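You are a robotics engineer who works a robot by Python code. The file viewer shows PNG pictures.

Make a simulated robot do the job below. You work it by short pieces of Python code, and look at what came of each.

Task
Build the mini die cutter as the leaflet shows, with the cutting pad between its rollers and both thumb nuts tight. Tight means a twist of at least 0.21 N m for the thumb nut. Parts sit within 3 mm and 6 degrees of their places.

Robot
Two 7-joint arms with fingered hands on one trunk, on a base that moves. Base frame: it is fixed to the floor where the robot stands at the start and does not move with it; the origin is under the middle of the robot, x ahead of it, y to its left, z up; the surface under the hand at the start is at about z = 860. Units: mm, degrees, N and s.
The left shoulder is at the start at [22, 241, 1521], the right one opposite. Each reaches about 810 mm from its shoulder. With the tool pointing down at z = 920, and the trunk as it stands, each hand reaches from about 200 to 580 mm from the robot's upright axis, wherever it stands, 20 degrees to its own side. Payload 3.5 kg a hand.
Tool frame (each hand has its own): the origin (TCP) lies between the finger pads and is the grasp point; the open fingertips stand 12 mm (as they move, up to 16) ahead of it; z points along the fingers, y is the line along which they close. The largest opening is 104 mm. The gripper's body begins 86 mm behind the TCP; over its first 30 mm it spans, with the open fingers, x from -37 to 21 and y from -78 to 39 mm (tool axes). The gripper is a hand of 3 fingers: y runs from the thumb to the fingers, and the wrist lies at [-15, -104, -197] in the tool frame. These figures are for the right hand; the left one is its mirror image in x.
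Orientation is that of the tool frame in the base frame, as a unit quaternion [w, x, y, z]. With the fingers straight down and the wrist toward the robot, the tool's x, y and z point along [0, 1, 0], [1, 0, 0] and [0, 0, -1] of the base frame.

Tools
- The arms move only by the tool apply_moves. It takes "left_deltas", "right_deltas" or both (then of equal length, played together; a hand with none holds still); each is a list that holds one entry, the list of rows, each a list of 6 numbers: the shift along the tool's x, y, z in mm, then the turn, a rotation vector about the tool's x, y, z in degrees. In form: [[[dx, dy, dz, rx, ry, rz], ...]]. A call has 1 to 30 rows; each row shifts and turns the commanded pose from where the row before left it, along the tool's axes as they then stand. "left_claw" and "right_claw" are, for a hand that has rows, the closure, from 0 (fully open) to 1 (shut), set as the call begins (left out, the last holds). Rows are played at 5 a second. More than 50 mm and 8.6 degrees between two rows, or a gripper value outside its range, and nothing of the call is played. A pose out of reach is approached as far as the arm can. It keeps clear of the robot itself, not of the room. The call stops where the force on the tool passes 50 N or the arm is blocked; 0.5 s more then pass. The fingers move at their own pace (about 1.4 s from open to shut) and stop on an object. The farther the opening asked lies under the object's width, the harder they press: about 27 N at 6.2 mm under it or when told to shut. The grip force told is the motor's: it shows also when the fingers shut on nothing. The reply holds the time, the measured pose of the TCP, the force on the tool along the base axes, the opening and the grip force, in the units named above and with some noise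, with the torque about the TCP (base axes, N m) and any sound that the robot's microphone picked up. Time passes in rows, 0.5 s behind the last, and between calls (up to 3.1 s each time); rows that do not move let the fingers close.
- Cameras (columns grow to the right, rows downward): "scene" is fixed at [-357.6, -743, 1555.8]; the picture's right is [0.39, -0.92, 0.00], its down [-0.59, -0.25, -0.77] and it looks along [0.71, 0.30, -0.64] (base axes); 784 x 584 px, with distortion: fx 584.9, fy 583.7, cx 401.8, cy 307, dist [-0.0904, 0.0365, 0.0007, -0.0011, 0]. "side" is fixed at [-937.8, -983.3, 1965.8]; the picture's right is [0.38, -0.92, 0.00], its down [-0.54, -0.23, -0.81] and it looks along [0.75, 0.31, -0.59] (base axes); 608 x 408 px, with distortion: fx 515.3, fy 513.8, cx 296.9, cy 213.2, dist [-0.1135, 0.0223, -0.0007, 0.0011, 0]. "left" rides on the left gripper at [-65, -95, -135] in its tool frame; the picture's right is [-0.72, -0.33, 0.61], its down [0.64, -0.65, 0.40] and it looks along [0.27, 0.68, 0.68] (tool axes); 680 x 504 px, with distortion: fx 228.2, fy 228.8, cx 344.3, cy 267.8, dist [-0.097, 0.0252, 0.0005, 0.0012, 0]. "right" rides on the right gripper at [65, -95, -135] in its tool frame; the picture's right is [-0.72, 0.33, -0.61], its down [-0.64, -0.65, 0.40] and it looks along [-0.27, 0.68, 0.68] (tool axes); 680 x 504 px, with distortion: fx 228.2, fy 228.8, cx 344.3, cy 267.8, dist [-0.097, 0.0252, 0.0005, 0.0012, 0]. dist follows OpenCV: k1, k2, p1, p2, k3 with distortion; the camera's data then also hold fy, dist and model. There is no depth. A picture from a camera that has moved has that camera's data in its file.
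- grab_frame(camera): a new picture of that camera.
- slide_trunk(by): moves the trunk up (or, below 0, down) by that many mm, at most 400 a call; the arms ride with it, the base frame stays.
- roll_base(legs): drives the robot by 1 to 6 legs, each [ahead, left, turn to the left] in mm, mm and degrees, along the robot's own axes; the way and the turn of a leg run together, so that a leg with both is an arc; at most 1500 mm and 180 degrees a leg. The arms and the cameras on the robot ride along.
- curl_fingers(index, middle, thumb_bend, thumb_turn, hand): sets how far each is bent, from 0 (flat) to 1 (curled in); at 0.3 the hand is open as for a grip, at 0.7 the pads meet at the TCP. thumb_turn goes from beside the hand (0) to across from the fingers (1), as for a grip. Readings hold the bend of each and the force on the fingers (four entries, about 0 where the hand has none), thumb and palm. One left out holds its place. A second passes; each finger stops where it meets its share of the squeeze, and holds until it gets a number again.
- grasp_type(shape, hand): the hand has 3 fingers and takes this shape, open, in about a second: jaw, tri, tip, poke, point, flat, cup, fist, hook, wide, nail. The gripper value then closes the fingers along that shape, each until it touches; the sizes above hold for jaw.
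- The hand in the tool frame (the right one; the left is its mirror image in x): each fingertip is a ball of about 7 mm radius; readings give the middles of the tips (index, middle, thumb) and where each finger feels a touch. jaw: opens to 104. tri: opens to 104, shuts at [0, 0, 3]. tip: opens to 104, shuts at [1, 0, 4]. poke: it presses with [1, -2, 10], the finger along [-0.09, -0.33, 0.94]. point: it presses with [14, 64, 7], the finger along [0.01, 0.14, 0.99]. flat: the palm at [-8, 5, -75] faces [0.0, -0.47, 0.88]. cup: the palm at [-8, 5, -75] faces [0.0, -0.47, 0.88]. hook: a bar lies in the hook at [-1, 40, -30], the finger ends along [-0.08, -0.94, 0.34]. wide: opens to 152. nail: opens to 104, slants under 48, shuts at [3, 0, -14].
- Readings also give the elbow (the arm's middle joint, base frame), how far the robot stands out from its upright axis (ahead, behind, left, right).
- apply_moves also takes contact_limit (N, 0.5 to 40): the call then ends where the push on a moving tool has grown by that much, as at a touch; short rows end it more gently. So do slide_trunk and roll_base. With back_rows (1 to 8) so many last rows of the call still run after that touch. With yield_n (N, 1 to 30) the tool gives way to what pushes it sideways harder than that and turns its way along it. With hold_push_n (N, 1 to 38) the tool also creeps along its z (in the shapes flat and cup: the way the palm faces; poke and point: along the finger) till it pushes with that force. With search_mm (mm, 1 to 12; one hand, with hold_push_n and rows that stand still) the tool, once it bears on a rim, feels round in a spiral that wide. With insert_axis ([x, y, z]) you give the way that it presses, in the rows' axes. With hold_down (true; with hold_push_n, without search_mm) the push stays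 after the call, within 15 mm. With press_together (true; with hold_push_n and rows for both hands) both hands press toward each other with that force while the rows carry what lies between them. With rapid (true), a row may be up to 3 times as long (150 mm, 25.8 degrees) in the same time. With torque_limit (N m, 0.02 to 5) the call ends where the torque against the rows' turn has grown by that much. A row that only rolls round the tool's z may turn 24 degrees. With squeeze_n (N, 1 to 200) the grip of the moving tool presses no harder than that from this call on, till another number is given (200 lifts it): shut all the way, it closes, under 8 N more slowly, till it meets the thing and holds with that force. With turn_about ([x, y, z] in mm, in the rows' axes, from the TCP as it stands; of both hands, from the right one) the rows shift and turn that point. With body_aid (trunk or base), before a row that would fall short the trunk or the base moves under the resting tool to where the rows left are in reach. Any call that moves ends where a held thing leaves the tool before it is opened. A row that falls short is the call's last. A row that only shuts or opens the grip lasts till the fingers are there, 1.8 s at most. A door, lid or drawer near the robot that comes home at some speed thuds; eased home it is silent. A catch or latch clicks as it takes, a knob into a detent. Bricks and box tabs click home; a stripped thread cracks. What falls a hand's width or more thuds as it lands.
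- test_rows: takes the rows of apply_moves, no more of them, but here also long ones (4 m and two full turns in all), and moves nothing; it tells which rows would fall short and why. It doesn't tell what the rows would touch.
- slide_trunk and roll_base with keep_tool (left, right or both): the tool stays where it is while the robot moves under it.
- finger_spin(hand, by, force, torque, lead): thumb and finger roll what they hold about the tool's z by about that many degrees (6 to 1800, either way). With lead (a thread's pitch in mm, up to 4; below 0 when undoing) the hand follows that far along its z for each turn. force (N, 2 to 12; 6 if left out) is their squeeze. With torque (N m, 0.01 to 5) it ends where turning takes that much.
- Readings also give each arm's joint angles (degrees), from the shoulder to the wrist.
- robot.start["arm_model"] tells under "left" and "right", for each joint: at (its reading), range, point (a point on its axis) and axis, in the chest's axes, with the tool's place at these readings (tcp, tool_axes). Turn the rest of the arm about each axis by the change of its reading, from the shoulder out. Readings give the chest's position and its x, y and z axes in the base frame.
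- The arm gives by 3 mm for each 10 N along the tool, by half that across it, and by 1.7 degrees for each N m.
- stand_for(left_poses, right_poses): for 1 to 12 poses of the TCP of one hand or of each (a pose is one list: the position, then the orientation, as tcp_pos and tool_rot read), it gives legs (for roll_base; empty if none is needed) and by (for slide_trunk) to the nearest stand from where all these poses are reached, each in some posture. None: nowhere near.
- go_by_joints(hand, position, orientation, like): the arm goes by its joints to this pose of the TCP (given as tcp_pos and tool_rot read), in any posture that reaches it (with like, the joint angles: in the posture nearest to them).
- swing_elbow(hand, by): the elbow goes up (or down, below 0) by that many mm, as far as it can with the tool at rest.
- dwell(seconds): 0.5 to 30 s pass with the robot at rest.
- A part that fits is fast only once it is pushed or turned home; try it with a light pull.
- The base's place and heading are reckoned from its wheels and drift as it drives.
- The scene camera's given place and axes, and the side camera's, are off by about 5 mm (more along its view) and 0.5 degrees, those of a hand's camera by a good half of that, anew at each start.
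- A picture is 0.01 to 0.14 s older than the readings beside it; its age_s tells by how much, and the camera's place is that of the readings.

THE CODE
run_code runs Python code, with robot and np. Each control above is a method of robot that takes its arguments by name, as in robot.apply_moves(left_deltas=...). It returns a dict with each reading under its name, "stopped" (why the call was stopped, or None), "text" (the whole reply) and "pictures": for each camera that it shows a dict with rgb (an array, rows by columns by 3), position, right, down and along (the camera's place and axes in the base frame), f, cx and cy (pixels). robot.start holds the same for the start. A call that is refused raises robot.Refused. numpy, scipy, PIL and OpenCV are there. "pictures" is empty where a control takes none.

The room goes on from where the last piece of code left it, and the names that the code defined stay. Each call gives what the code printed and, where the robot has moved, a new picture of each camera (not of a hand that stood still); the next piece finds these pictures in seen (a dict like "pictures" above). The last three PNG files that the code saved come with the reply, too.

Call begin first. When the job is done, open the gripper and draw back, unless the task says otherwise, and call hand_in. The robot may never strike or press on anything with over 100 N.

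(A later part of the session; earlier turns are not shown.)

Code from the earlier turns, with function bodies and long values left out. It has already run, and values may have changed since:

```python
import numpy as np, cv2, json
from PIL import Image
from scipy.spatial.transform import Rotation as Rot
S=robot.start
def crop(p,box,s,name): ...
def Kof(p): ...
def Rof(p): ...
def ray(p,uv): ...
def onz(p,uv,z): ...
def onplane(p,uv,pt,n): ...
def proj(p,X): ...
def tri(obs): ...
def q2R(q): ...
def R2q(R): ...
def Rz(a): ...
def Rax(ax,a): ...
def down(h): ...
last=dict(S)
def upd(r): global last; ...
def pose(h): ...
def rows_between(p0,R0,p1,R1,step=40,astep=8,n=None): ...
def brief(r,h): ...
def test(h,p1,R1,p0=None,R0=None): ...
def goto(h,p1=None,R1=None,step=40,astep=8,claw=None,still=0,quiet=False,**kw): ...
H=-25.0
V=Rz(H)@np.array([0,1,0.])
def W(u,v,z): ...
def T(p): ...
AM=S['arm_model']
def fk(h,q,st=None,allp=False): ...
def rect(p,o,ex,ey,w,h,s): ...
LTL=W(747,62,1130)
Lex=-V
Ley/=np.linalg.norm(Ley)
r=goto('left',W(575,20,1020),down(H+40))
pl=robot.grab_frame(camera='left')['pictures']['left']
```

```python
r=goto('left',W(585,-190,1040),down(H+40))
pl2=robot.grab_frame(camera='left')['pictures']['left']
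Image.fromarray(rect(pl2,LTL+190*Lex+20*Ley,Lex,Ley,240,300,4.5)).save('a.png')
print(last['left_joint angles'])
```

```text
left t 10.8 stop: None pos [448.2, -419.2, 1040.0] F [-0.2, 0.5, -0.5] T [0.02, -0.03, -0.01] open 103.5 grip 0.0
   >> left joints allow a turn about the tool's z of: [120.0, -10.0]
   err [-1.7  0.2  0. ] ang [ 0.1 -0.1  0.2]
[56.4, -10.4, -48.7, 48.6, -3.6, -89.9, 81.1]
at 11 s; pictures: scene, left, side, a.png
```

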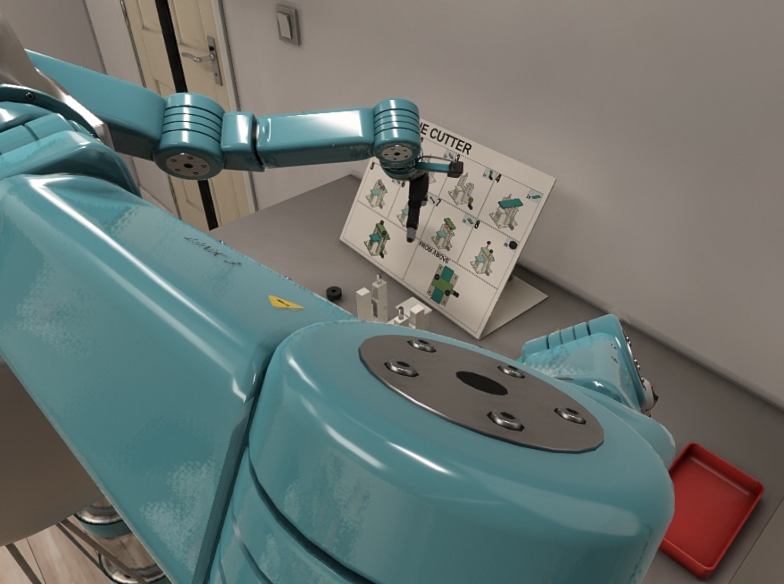

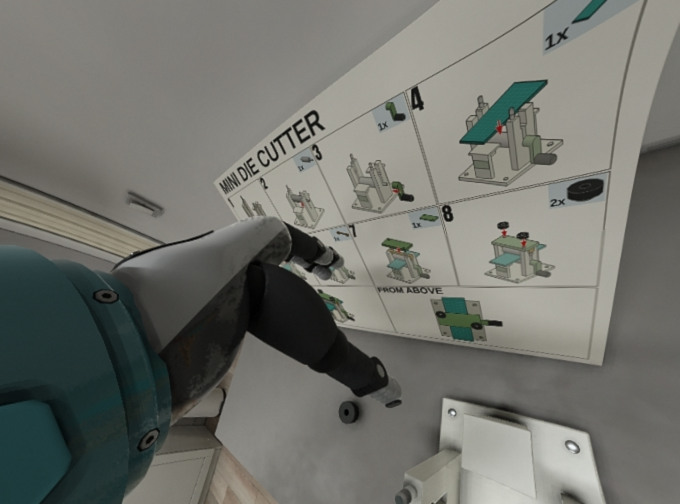

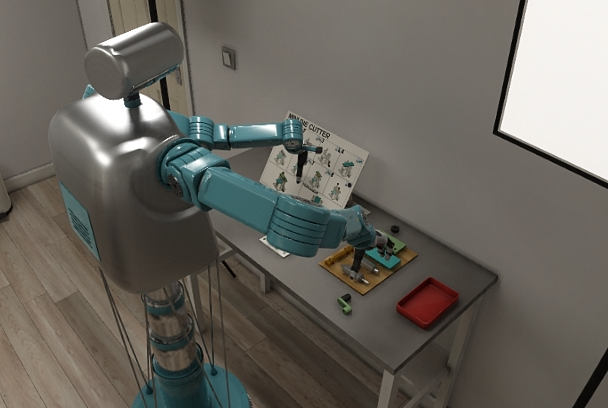

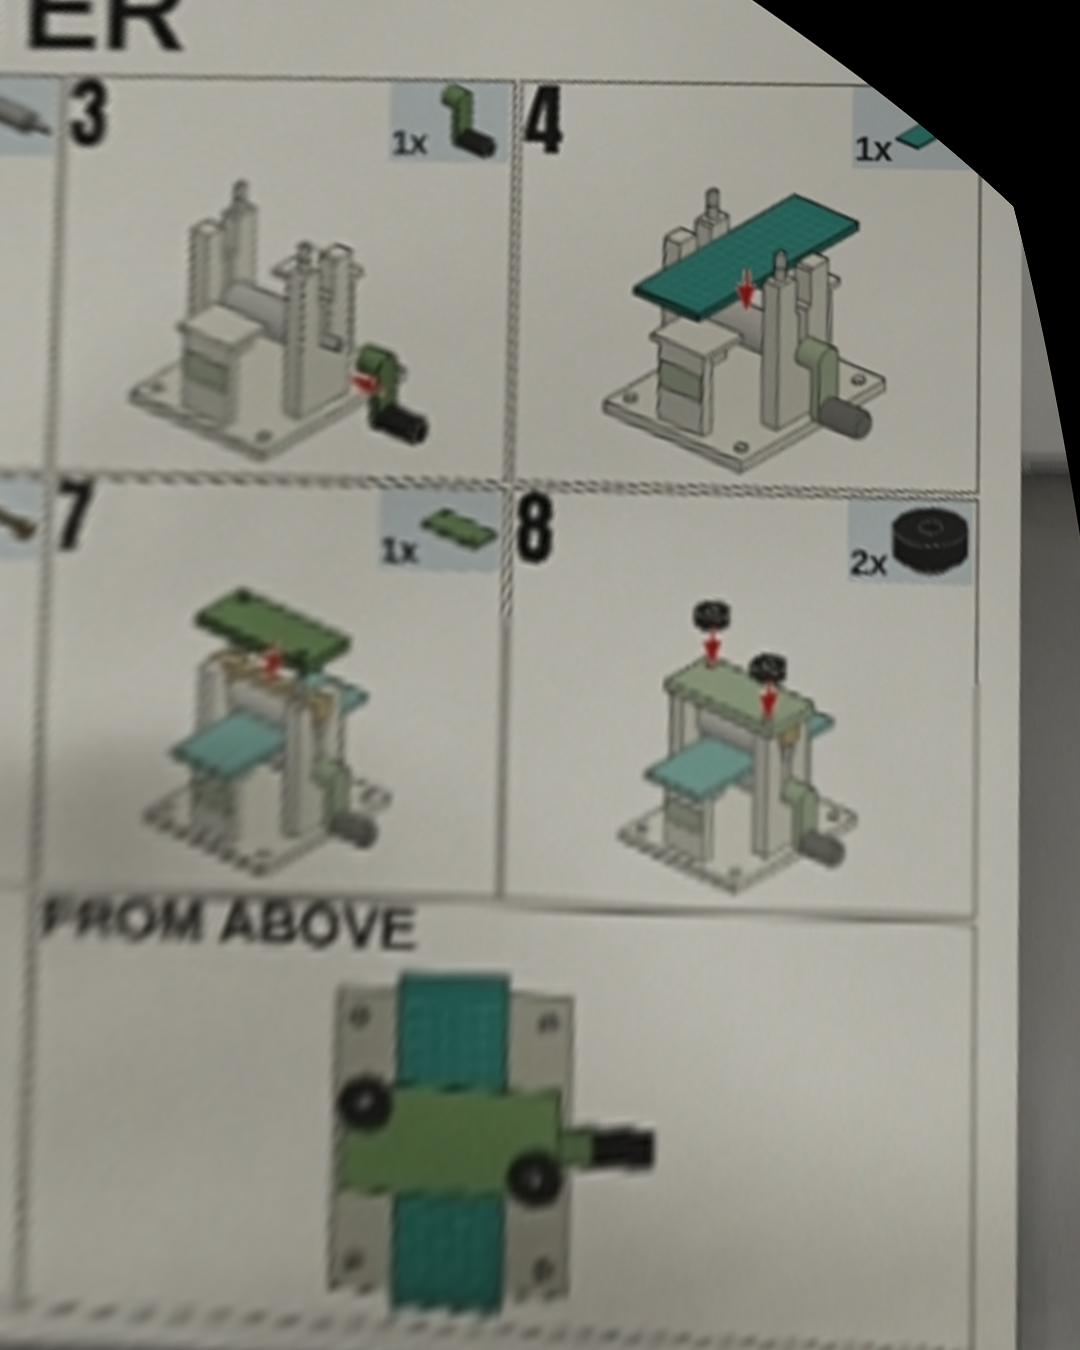

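```python
r=goto('left',W(590,-90,1045),down(H+35))
pl3=robot.grab_frame(camera='left')['pictures']['left']
Image.fromarray(rect(pl3,LTL+100*Lex+20*Ley,Lex,Ley,220,200,6)).save('a.png')
```

```text
left t 11.8 stop: None pos [498.4, -331.8, 1045.6] F [0.4, -0.2, 0.2] T [-0.02, 0.0, 0.01] open 103.5 grip 0.1
   >> left joints allow a turn about the tool's z of: [110.0, -40.0]
   err [ 1.7 -0.9  0.6] ang [-0.2 -0.  -0.6]
at 12 s; pictures: scene, left, side, a.png
```

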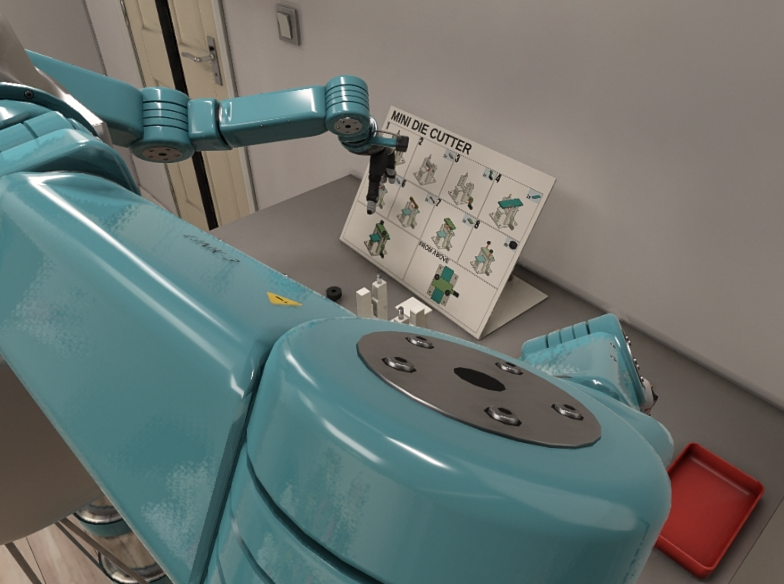

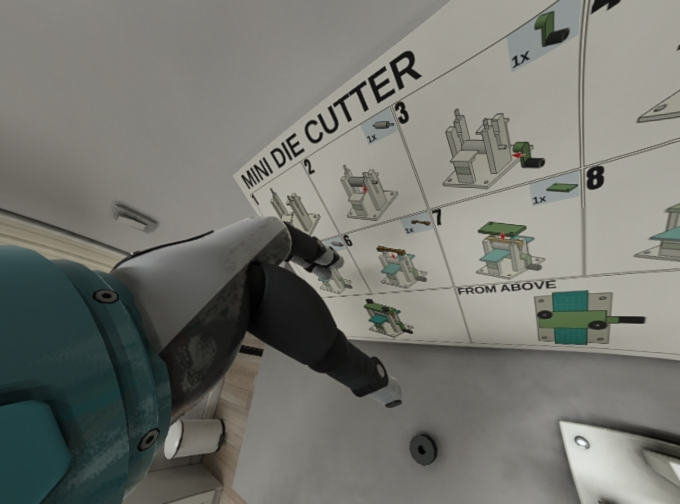

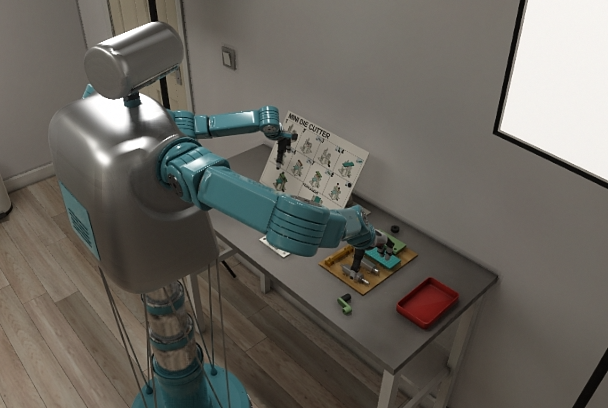

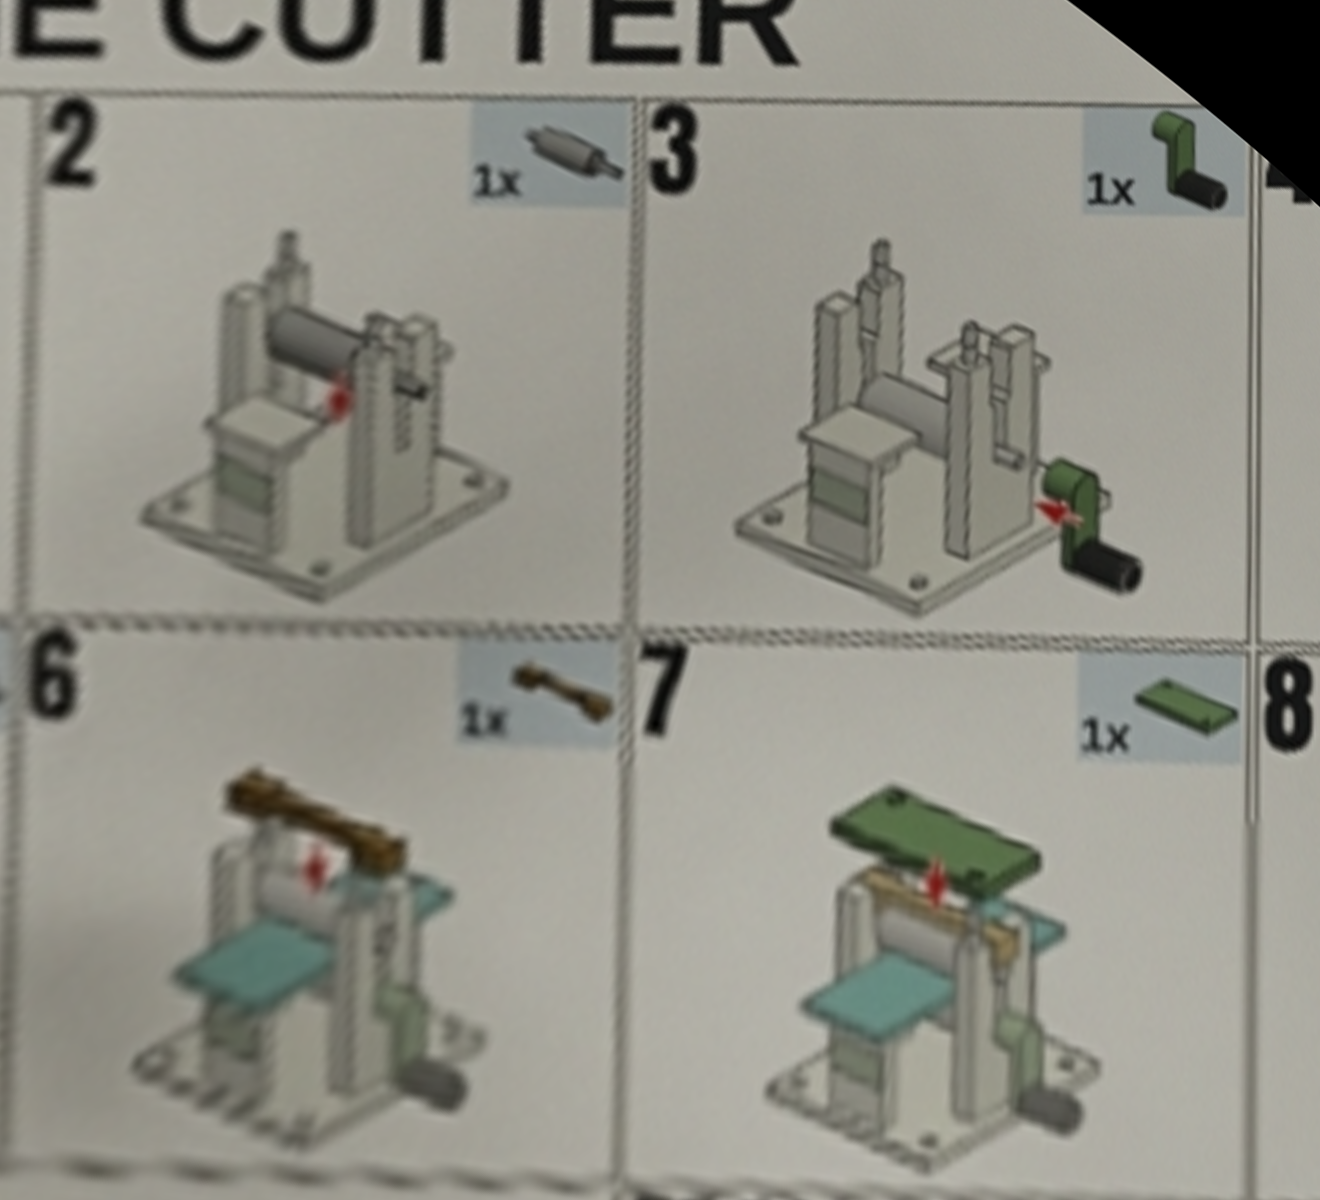

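```python
PICS={}
def snap(cam,name):
    r=robot.grab_frame(camera=cam); p=r['pictures'][cam]; p=dict(p)
    if cam in('left','right'): p['tool']=pose(cam); p['cam']=cam
    PICS[name]=p; return p
from PIL import ImageDraw
def zoom(p,box,s,name=None,grid=20,pts=None,gain=1.0,lines=None):
    a=p['rgb']
    if gain!=1: a=(255*(a/255.)**(1/gain)).astype('u1')
    x0,y0,x1,y1=[int(b) for b in box]
    im=Image.fromarray(a).crop((x0,y0,x1,y1)).resize((int((x1-x0)*s),int((y1-y0)*s)),Image.BICUBIC)
    d=ImageDraw.Draw(im)
    f=lambda q:((q[0]-x0+.5)*s,(q[1]-y0+.5)*s)
    if grid:
        for x in range(-(-x0//grid)*grid,x1,grid):
            X=f((x,0))[0]; d.line([X,0,X,8],fill='yellow'); d.text((X+2,8),str(x),fill='yellow')
        for y in range(-(-y0//grid)*grid,y1,grid):
            Y=f((0,y))[1]; d.line([0,Y,8,Y],fill='yellow'); d.text((10,Y-5),str(y),fill='yellow')
        for x in range(-(-x0//grid)*grid,x1,grid):
            for y in range(-(-y0//grid)*grid,y1,grid):
                X,Y=f((x,y)); d.ellipse([X-1,Y-1,X+1,Y+1],fill='yellow')
    if pts is not None:
        for q in pts:
            X,Y=f(q); d.line([X-5,Y,X+5,Y],fill='red');d.line([X,Y-5,X,Y+5],fill='red')
    if lines is not None:
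        for L in lines: d.line([f(q) for q in L],fill='red')
    if name: im.save(name)
    return im
def around(p,X,half): 
    c=proj(p,X)[0]; return (c[0]-half,c[1]-half,c[0]+half,c[1]+half)
r=goto('left',W(440,-130,1000),down(H+10),still=2); snap('left','L1')
r=goto('left',W(400,-220,1030),down(H+10),still=2); snap('left','L2')
r=goto('left',W(500,-140,1010),down(H-20),still=2); snap('left','L3')
for n,f in (('L1','a'),('L2','b'),('L3','c')): Image.fromarray(PICS[n]['rgb']).resize((1360,1008),Image.BICUBIC).save(f+'.png')
```

```text
left t 13.3 stop: None pos [343.2, -303.4, 1000.6] F [-0.4, -1.1, -0.1] T [0.01, -0.03, -0.01] open 103.5 grip 0.0
   >> left_mean force: [-0.85, 0.3, 0.39]
   >> right_mean force: [-0.14, -0.05, 0.1]
   >> left joints allow a turn about the tool's z of: [230.0, -40.0]
   err [-0.6  0.4  0.6] ang [-0.1 -0.2  0.3]
left t 14.6 stop: None pos [271.7, -368.0, 1029.1] F [-0.2, 0.6, -0.2] T [-0.01, 0.0, 0.0] open 103.5 grip 0.0
   >> left_mean force: [-0.36, -0.22, 0.01]
   >> right_mean force: [-0.24, 0.23, -0.05]
   >> left joints allow a turn about the tool's z of: [240.0, -20.0]
   err [ 2.2  0.4 -0.9] ang [ 0.3  0.2 -0. ]
left t 16.1 stop: None pos [392.2, -340.4, 1009.1] F [-0.6, -0.5, 0.5] T [-0.03, 0.0, 0.0] open 103.5 grip 0.1
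   >> left_mean force: [0.09, 0.13, -0.17]
   >> right_mean force: [-0.11, 0.04, -0.2]
   >> left joints allow a turn about the tool's z of: [100.0, -130.0]
   err [-1.8 -2.2 -0.9] ang [-0.   0.1  0. ]
at 16 s; pictures: scene, left, side, a.png, b.png, c.png
```

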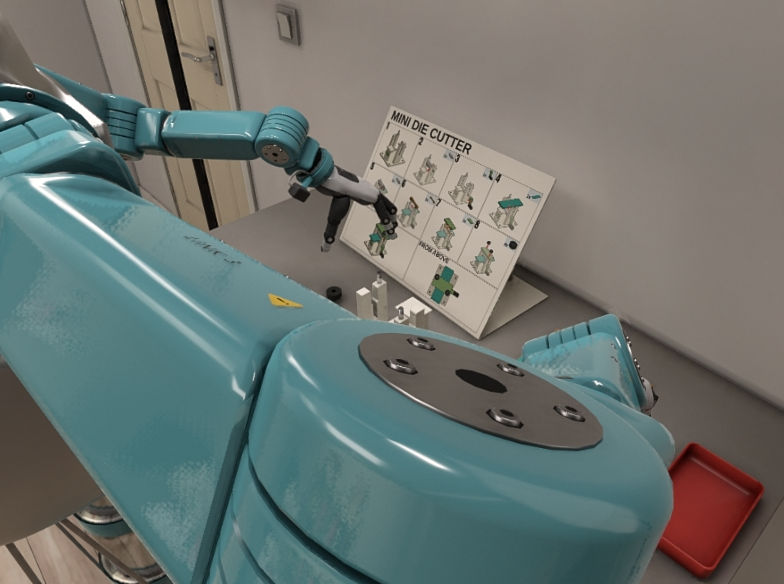

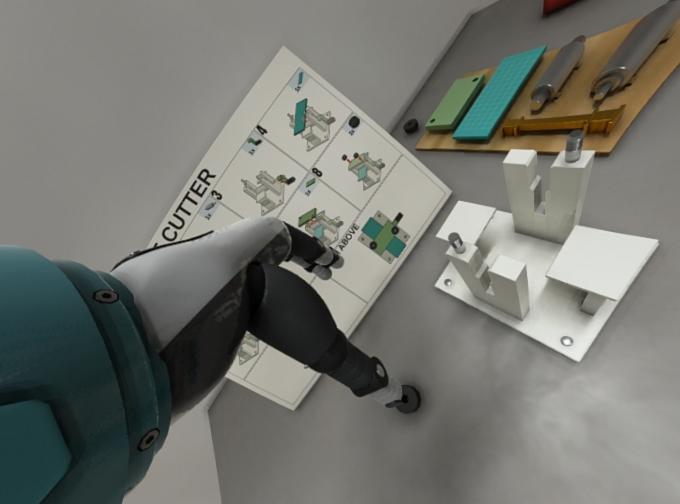

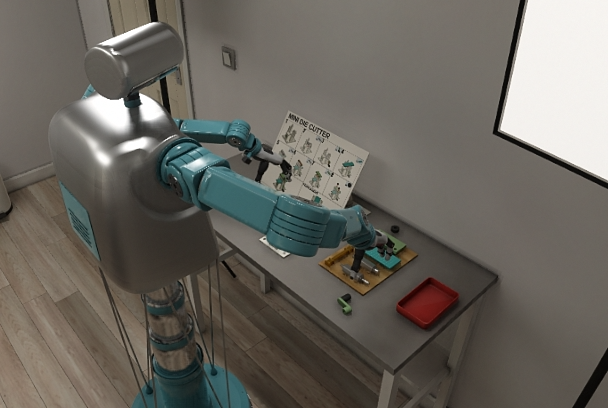

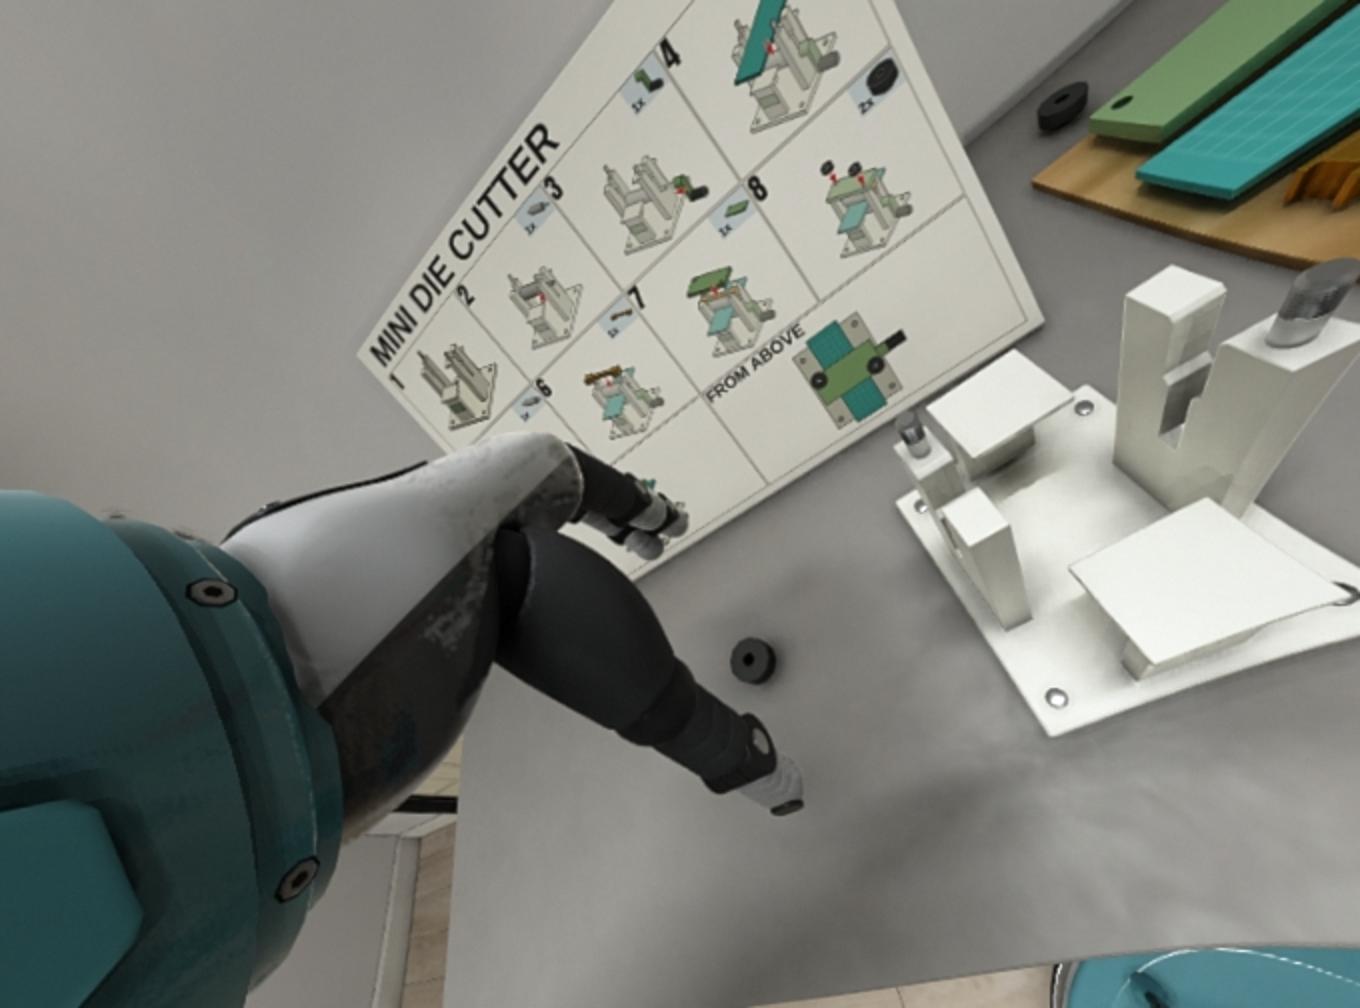

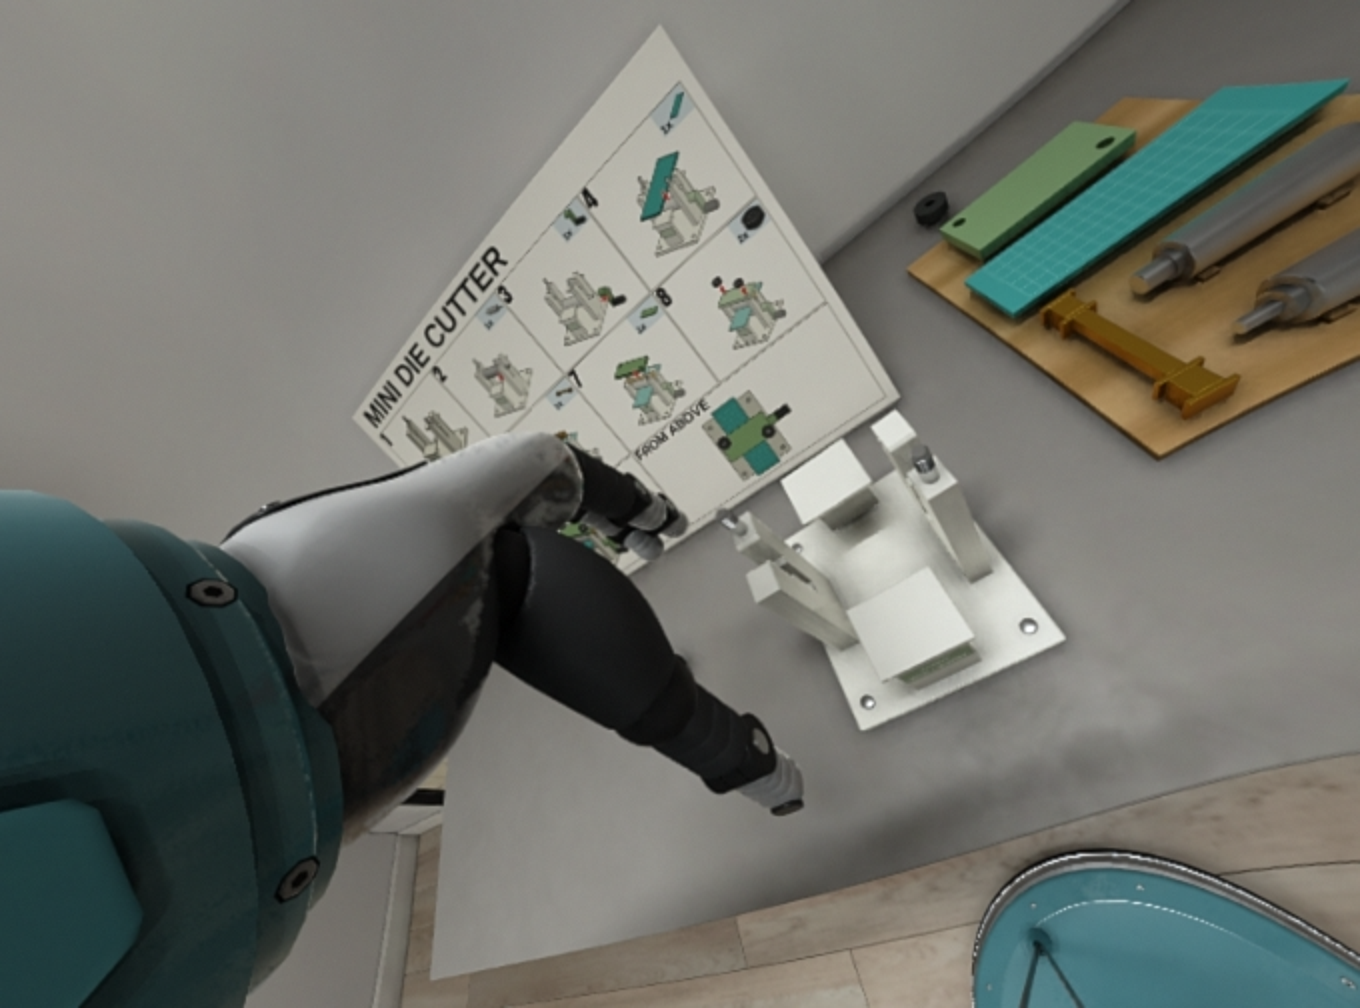

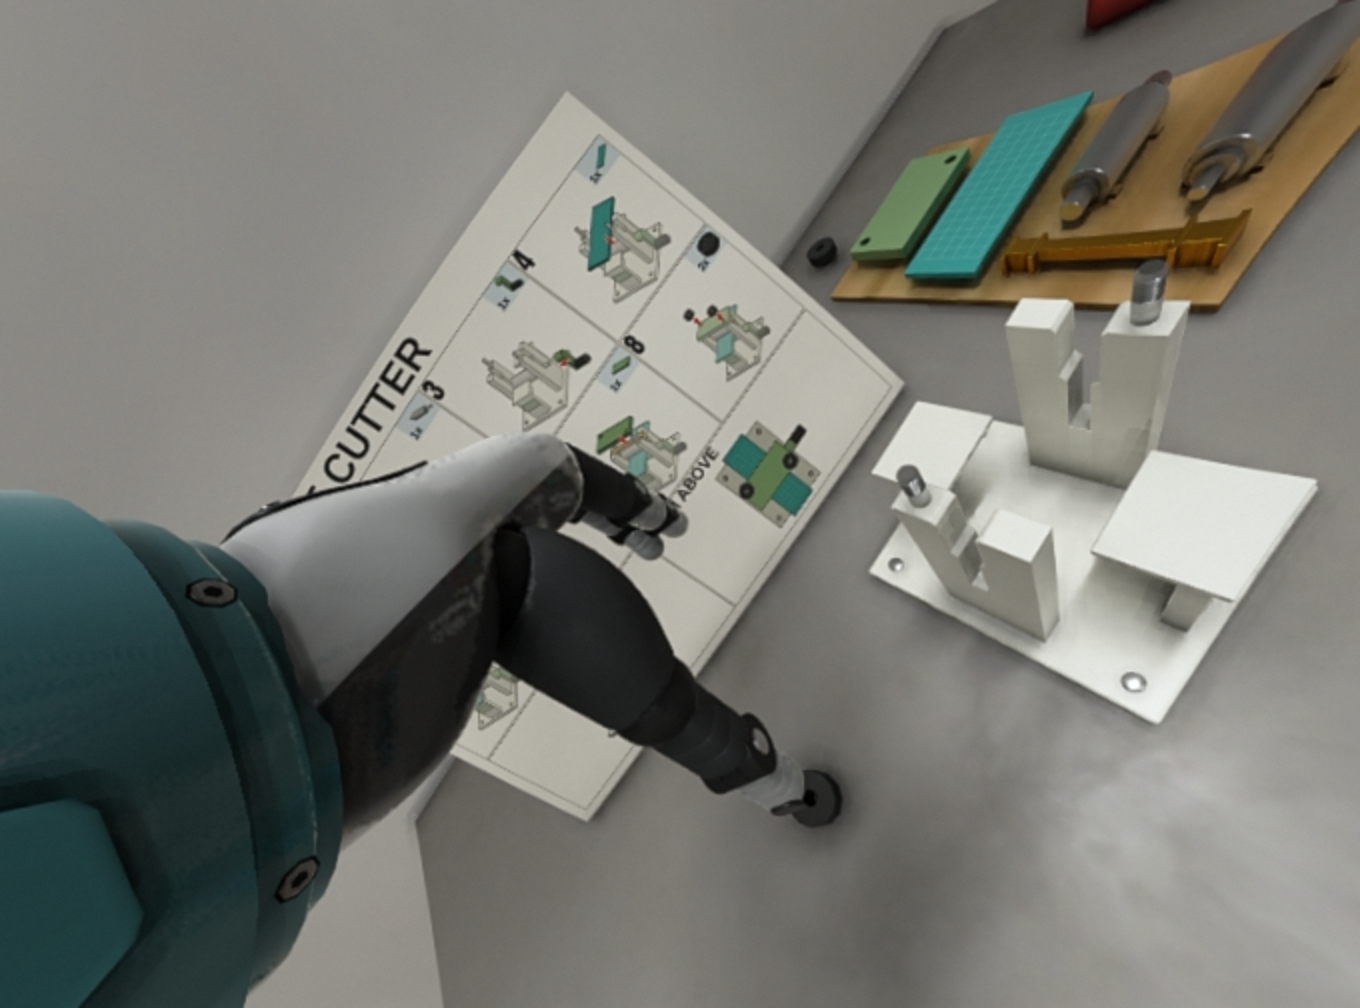

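```python
r=goto('left',W(430,-60,1080),down(H))
r=goto('right',W(440,-680,940),down(H),still=2); snap('right','R1')
r=goto('right',W(590,-620,960),down(H),still=2); snap('right','R2')
r=goto('right',W(510,-450,1000),down(H+15),still=2); snap('right','R3')
print(last['right_joint angles'],last['chest position'])
for n,f in (('R1','a'),('R2','b'),('R3','c')): Image.fromarray(PICS[n]['rgb']).resize((1360,1008),Image.BICUBIC).save(f+'.png')
```

```text
left t 17.4 stop: None pos [366.1, -236.1, 1080.6] F [-0.7, -0.5, -0.3] T [-0.02, -0.03, 0.01] open 103.5 grip 0.0
   >> left joints allow a turn about the tool's z of: [230.0, -100.0]
   err [1.7 0.  0.6] ang [-0.1 -0.1 -0.2]
right t 18.8 stop: None pos [111.9, -802.3, 940.0] F [-0.1, -0.4, -0.7] T [-0.01, 0.02, 0.0] open 103.4 grip 0.1
   >> left_mean force: [0.03, 0.02, -0.03]
   >> right_mean force: [0.7, -0.93, -0.52]
   >> right joints allow a turn about the tool's z of: [150.0, -10.0]
   err [ 0.5 -0.1  0. ] ang [ 0.1  0.2 -0. ]
right t 21.2 stop: None pos [270.4, -811.2, 961.1] F [-0.2, -0.1, 0.8] T [-0.02, -0.01, 0.0] open 103.8 grip 0.0
   >> left_mean force: [-0.02, -0.02, -0.35]
   >> right_mean force: [0.4, -0.27, 0.26]
   >> right joints allow a turn about the tool's z of: [80.0, -30.0]
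   err [-2.3  0.1  1.1] ang [-0.  -0.6 -0. ]
right t 23.0 stop: None pos [272.6, -623.3, 1001.9] F [0.5, -0.3, 0.0] T [0.04, -0.03, 0.01] open 103.8 grip 0.1
   >> left_mean force: [-0.21, 0.12, 0.25]
   >> right_mean force: [-0.35, 0.81, 0.13]
   >> right joints allow a turn about the tool's z of: [140.0, -100.0]
   err [0.6 0.1 1.9] ang [ 0.3  0.2 -0.2]
[36.4, 39.8, -47.7, 96.1, 34.7, -60.3, 28.5] [-90.7, -216.1, 1391.2]
at 23 s; pictures: scene, right, left, side, a.png, b.png, c.png
```

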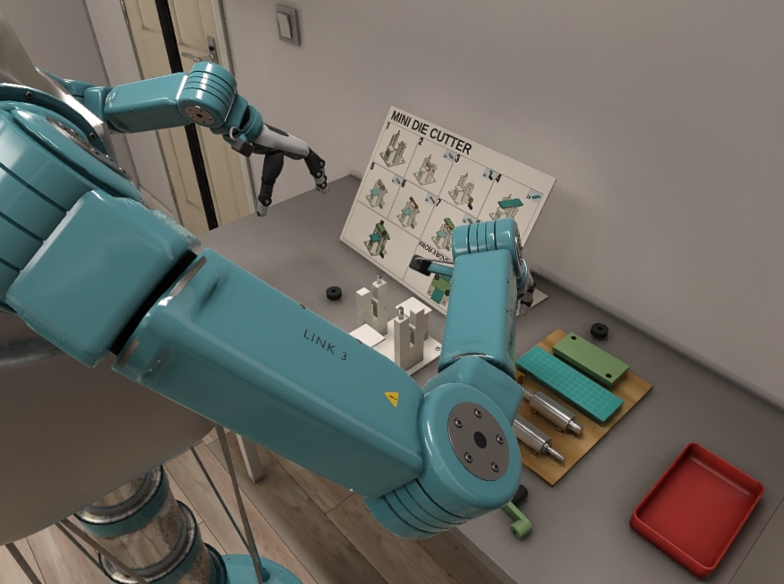

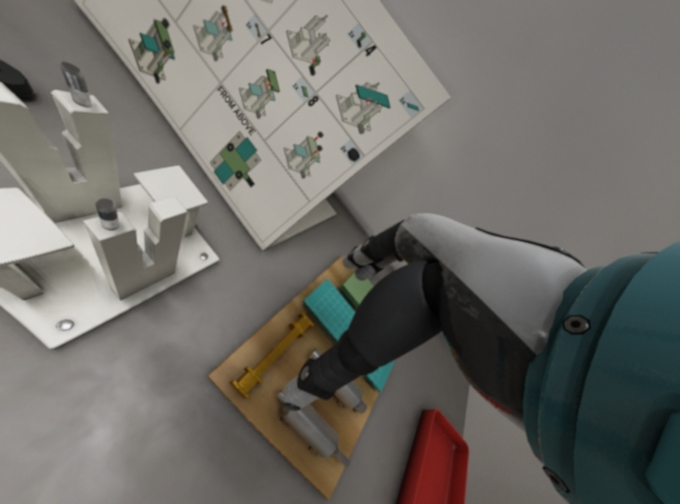

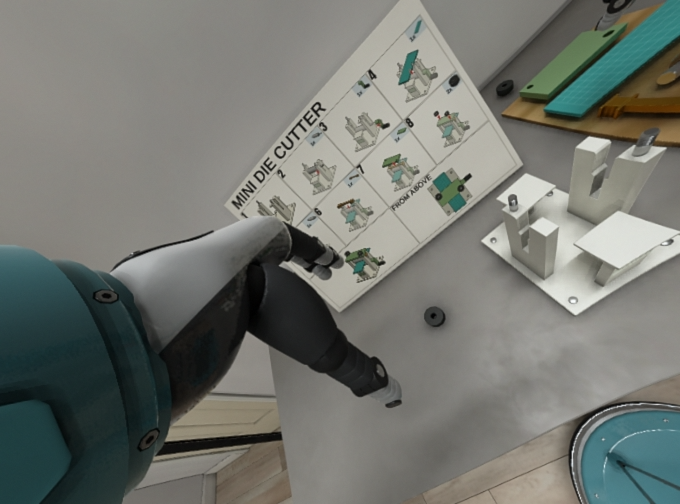

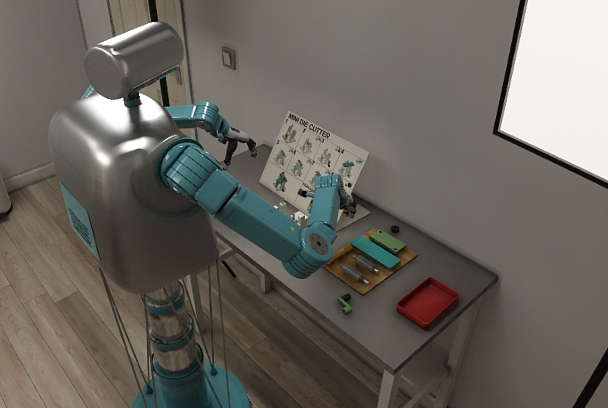

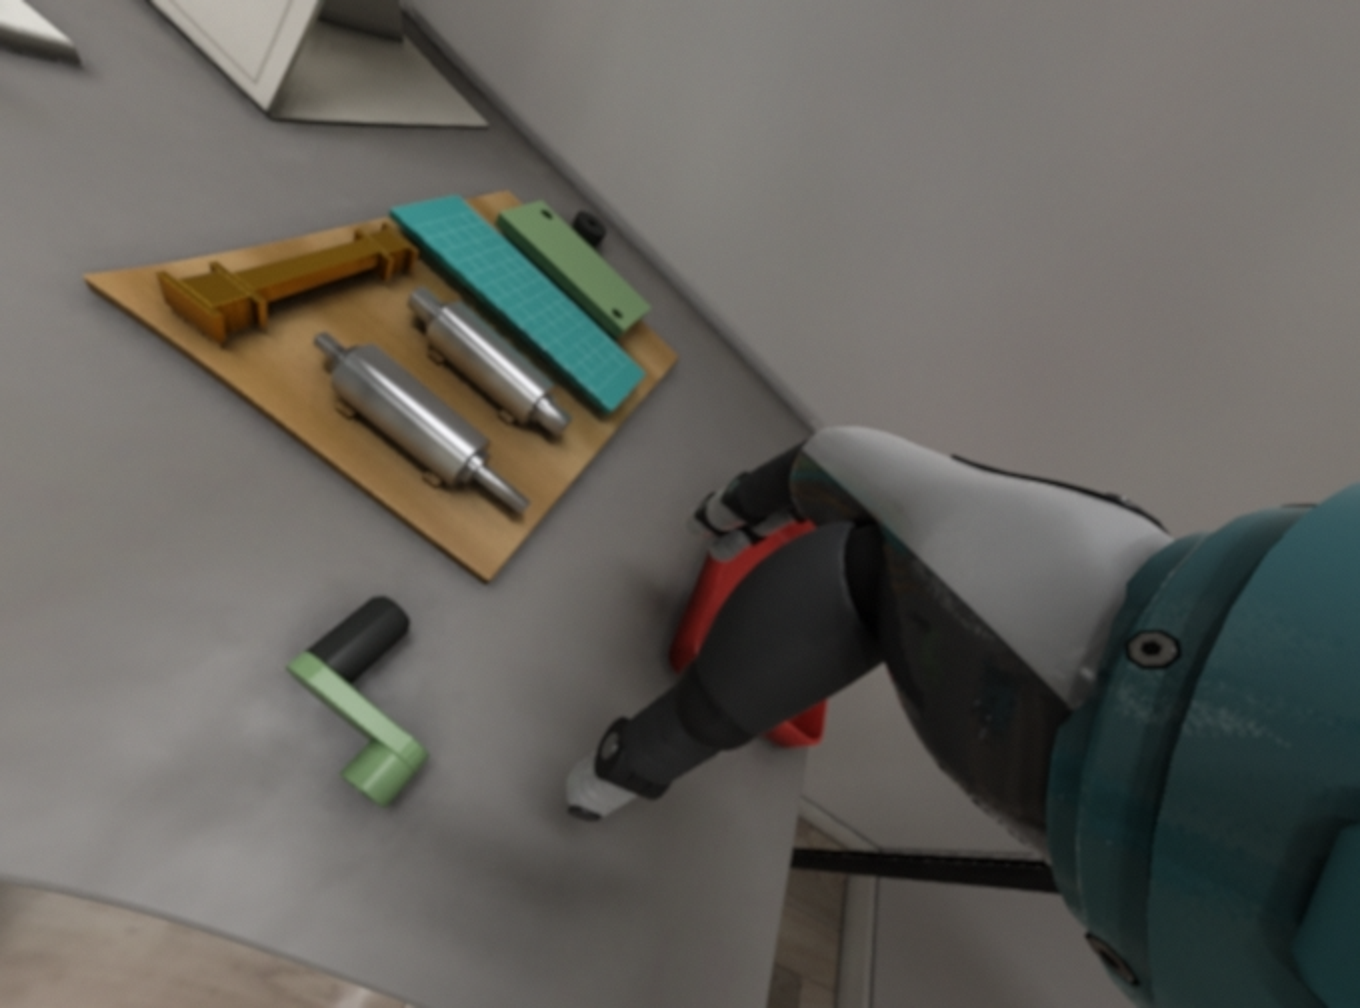

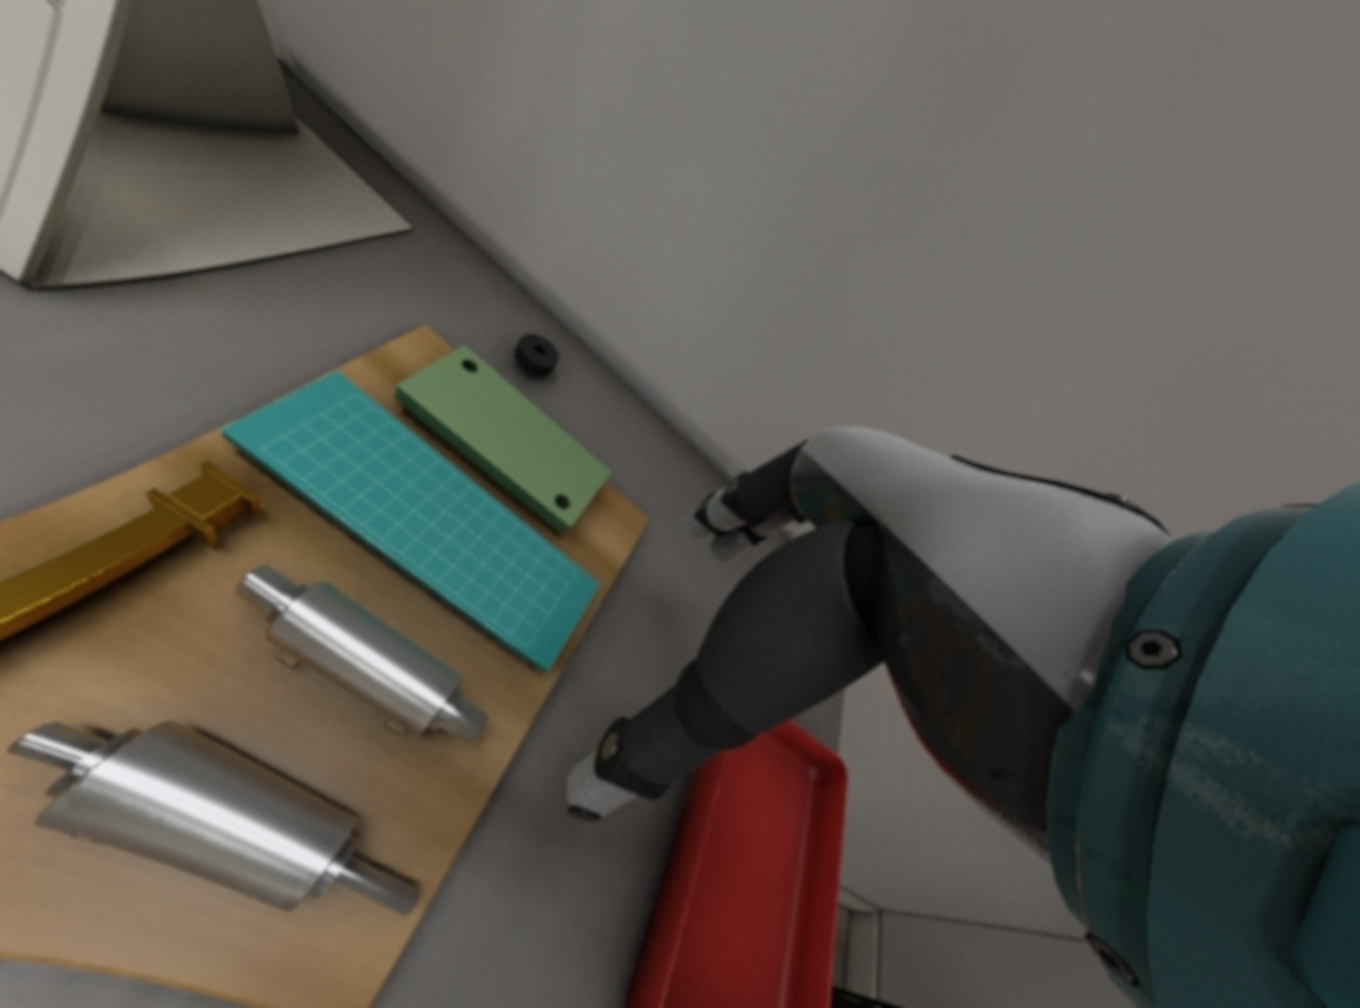

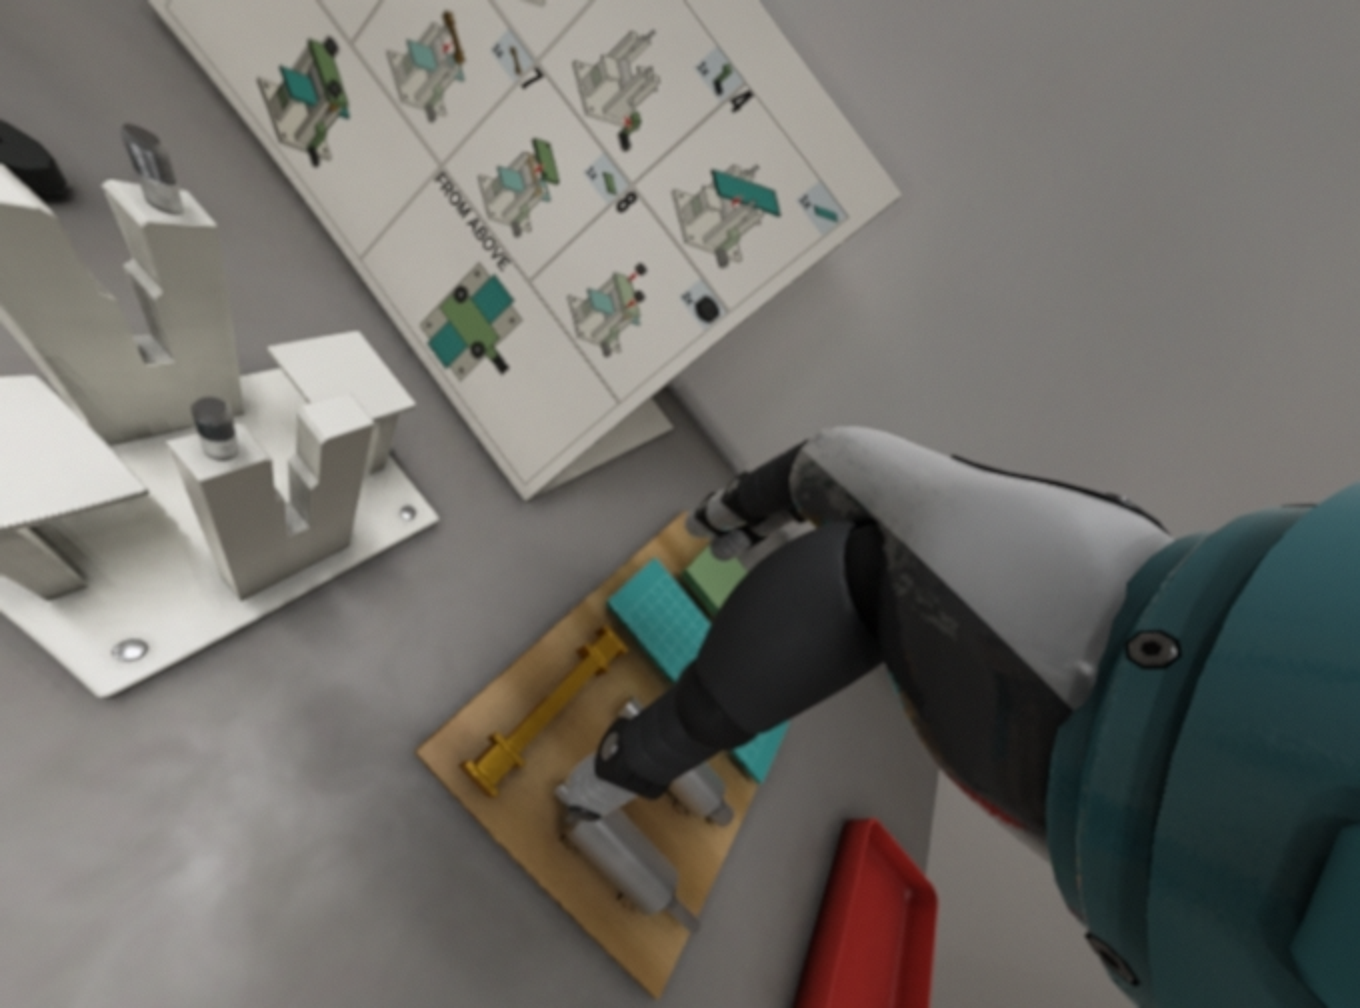

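```python
def px2(x,y): return ((x+.5)/2-.5,(y+.5)/2-.5)
X,e=tri([(PICS['L2'],px2(922,452)),(PICS['L3'],px2(1152,270)),(PICS['R3'],px2(211,408))]);print(T(X),e)
X,e=tri([(PICS['L2'],px2(724,514)),(PICS['L3'],px2(908,472)),(PICS['R3'],px2(140,135)),(PICS['L1'],px2(906,418))]);print(T(X),e)
r=goto('right',W(420,-400,1040),down(H-5),still=2); snap('right','R4')
r=goto('right',W(480,-380,1040),down(H+50),still=2); snap('right','R5')
r=goto('right',W(520,-380,1040),down(H-35),still=2); snap('right','R6')
for n,f in (('R4','a'),('R5','b'),('R6','c')): Image.fromarray(PICS[n]['rgb']).resize((1360,1008),Image.BICUBIC).save(f+'.png')
```

```text
[ 435.9 -319.9 1000.4] [1.4, 1.5, 1.0]
[ 468.9 -229.8 1000.3] [2.1, 1.0, 1.3, 1.7]
right t 24.3 stop: None pos [211.7, -539.4, 1038.1] F [0.3, -0.8, -0.2] T [0.01, 0.05, -0.03] open 103.8 grip 0.0
   >> left_mean force: [0.34, 0.13, 0.02]
   >> right_mean force: [-0.38, -0.36, 0.1]
   >> right joints allow a turn about the tool's z of: [50.0, -240.0]
   err [ 0.1  0.6 -1.9] ang [-0.3 -0.   0.3]
right t 26.8 stop: None pos [275.0, -547.1, 1040.7] F [-0.3, 0.3, -0.3] T [-0.04, -0.01, 0.01] open 103.8 grip 0.1
   >> left_mean force: [-0.25, -0.03, 0.21]
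   >> right_mean force: [0.17, 0.03, -0.03]
   >> right joints allow a turn about the tool's z of: [120.0, -120.0]
   err [0.6 0.2 0.7] ang [-0.4  0.1 -0.3]
right t 29.6 stop: None pos [310.1, -565.9, 1040.4] F [-0.1, 0.2, -0.3] T [0.01, -0.02, 0.01] open 103.8 grip 0.1
   >> left_mean force: [-0.24, 0.13, -0.16]
   >> right_mean force: [0.09, -0.07, 0.52]
   >> right joints allow a turn about the tool's z of: [80.0, -150.0]
   err [-0.6 -1.7  0.4] ang [ 0.5 -0.2  0.4]
at 30 s; pictures: scene, right, side, a.png, b.png, c.png
```

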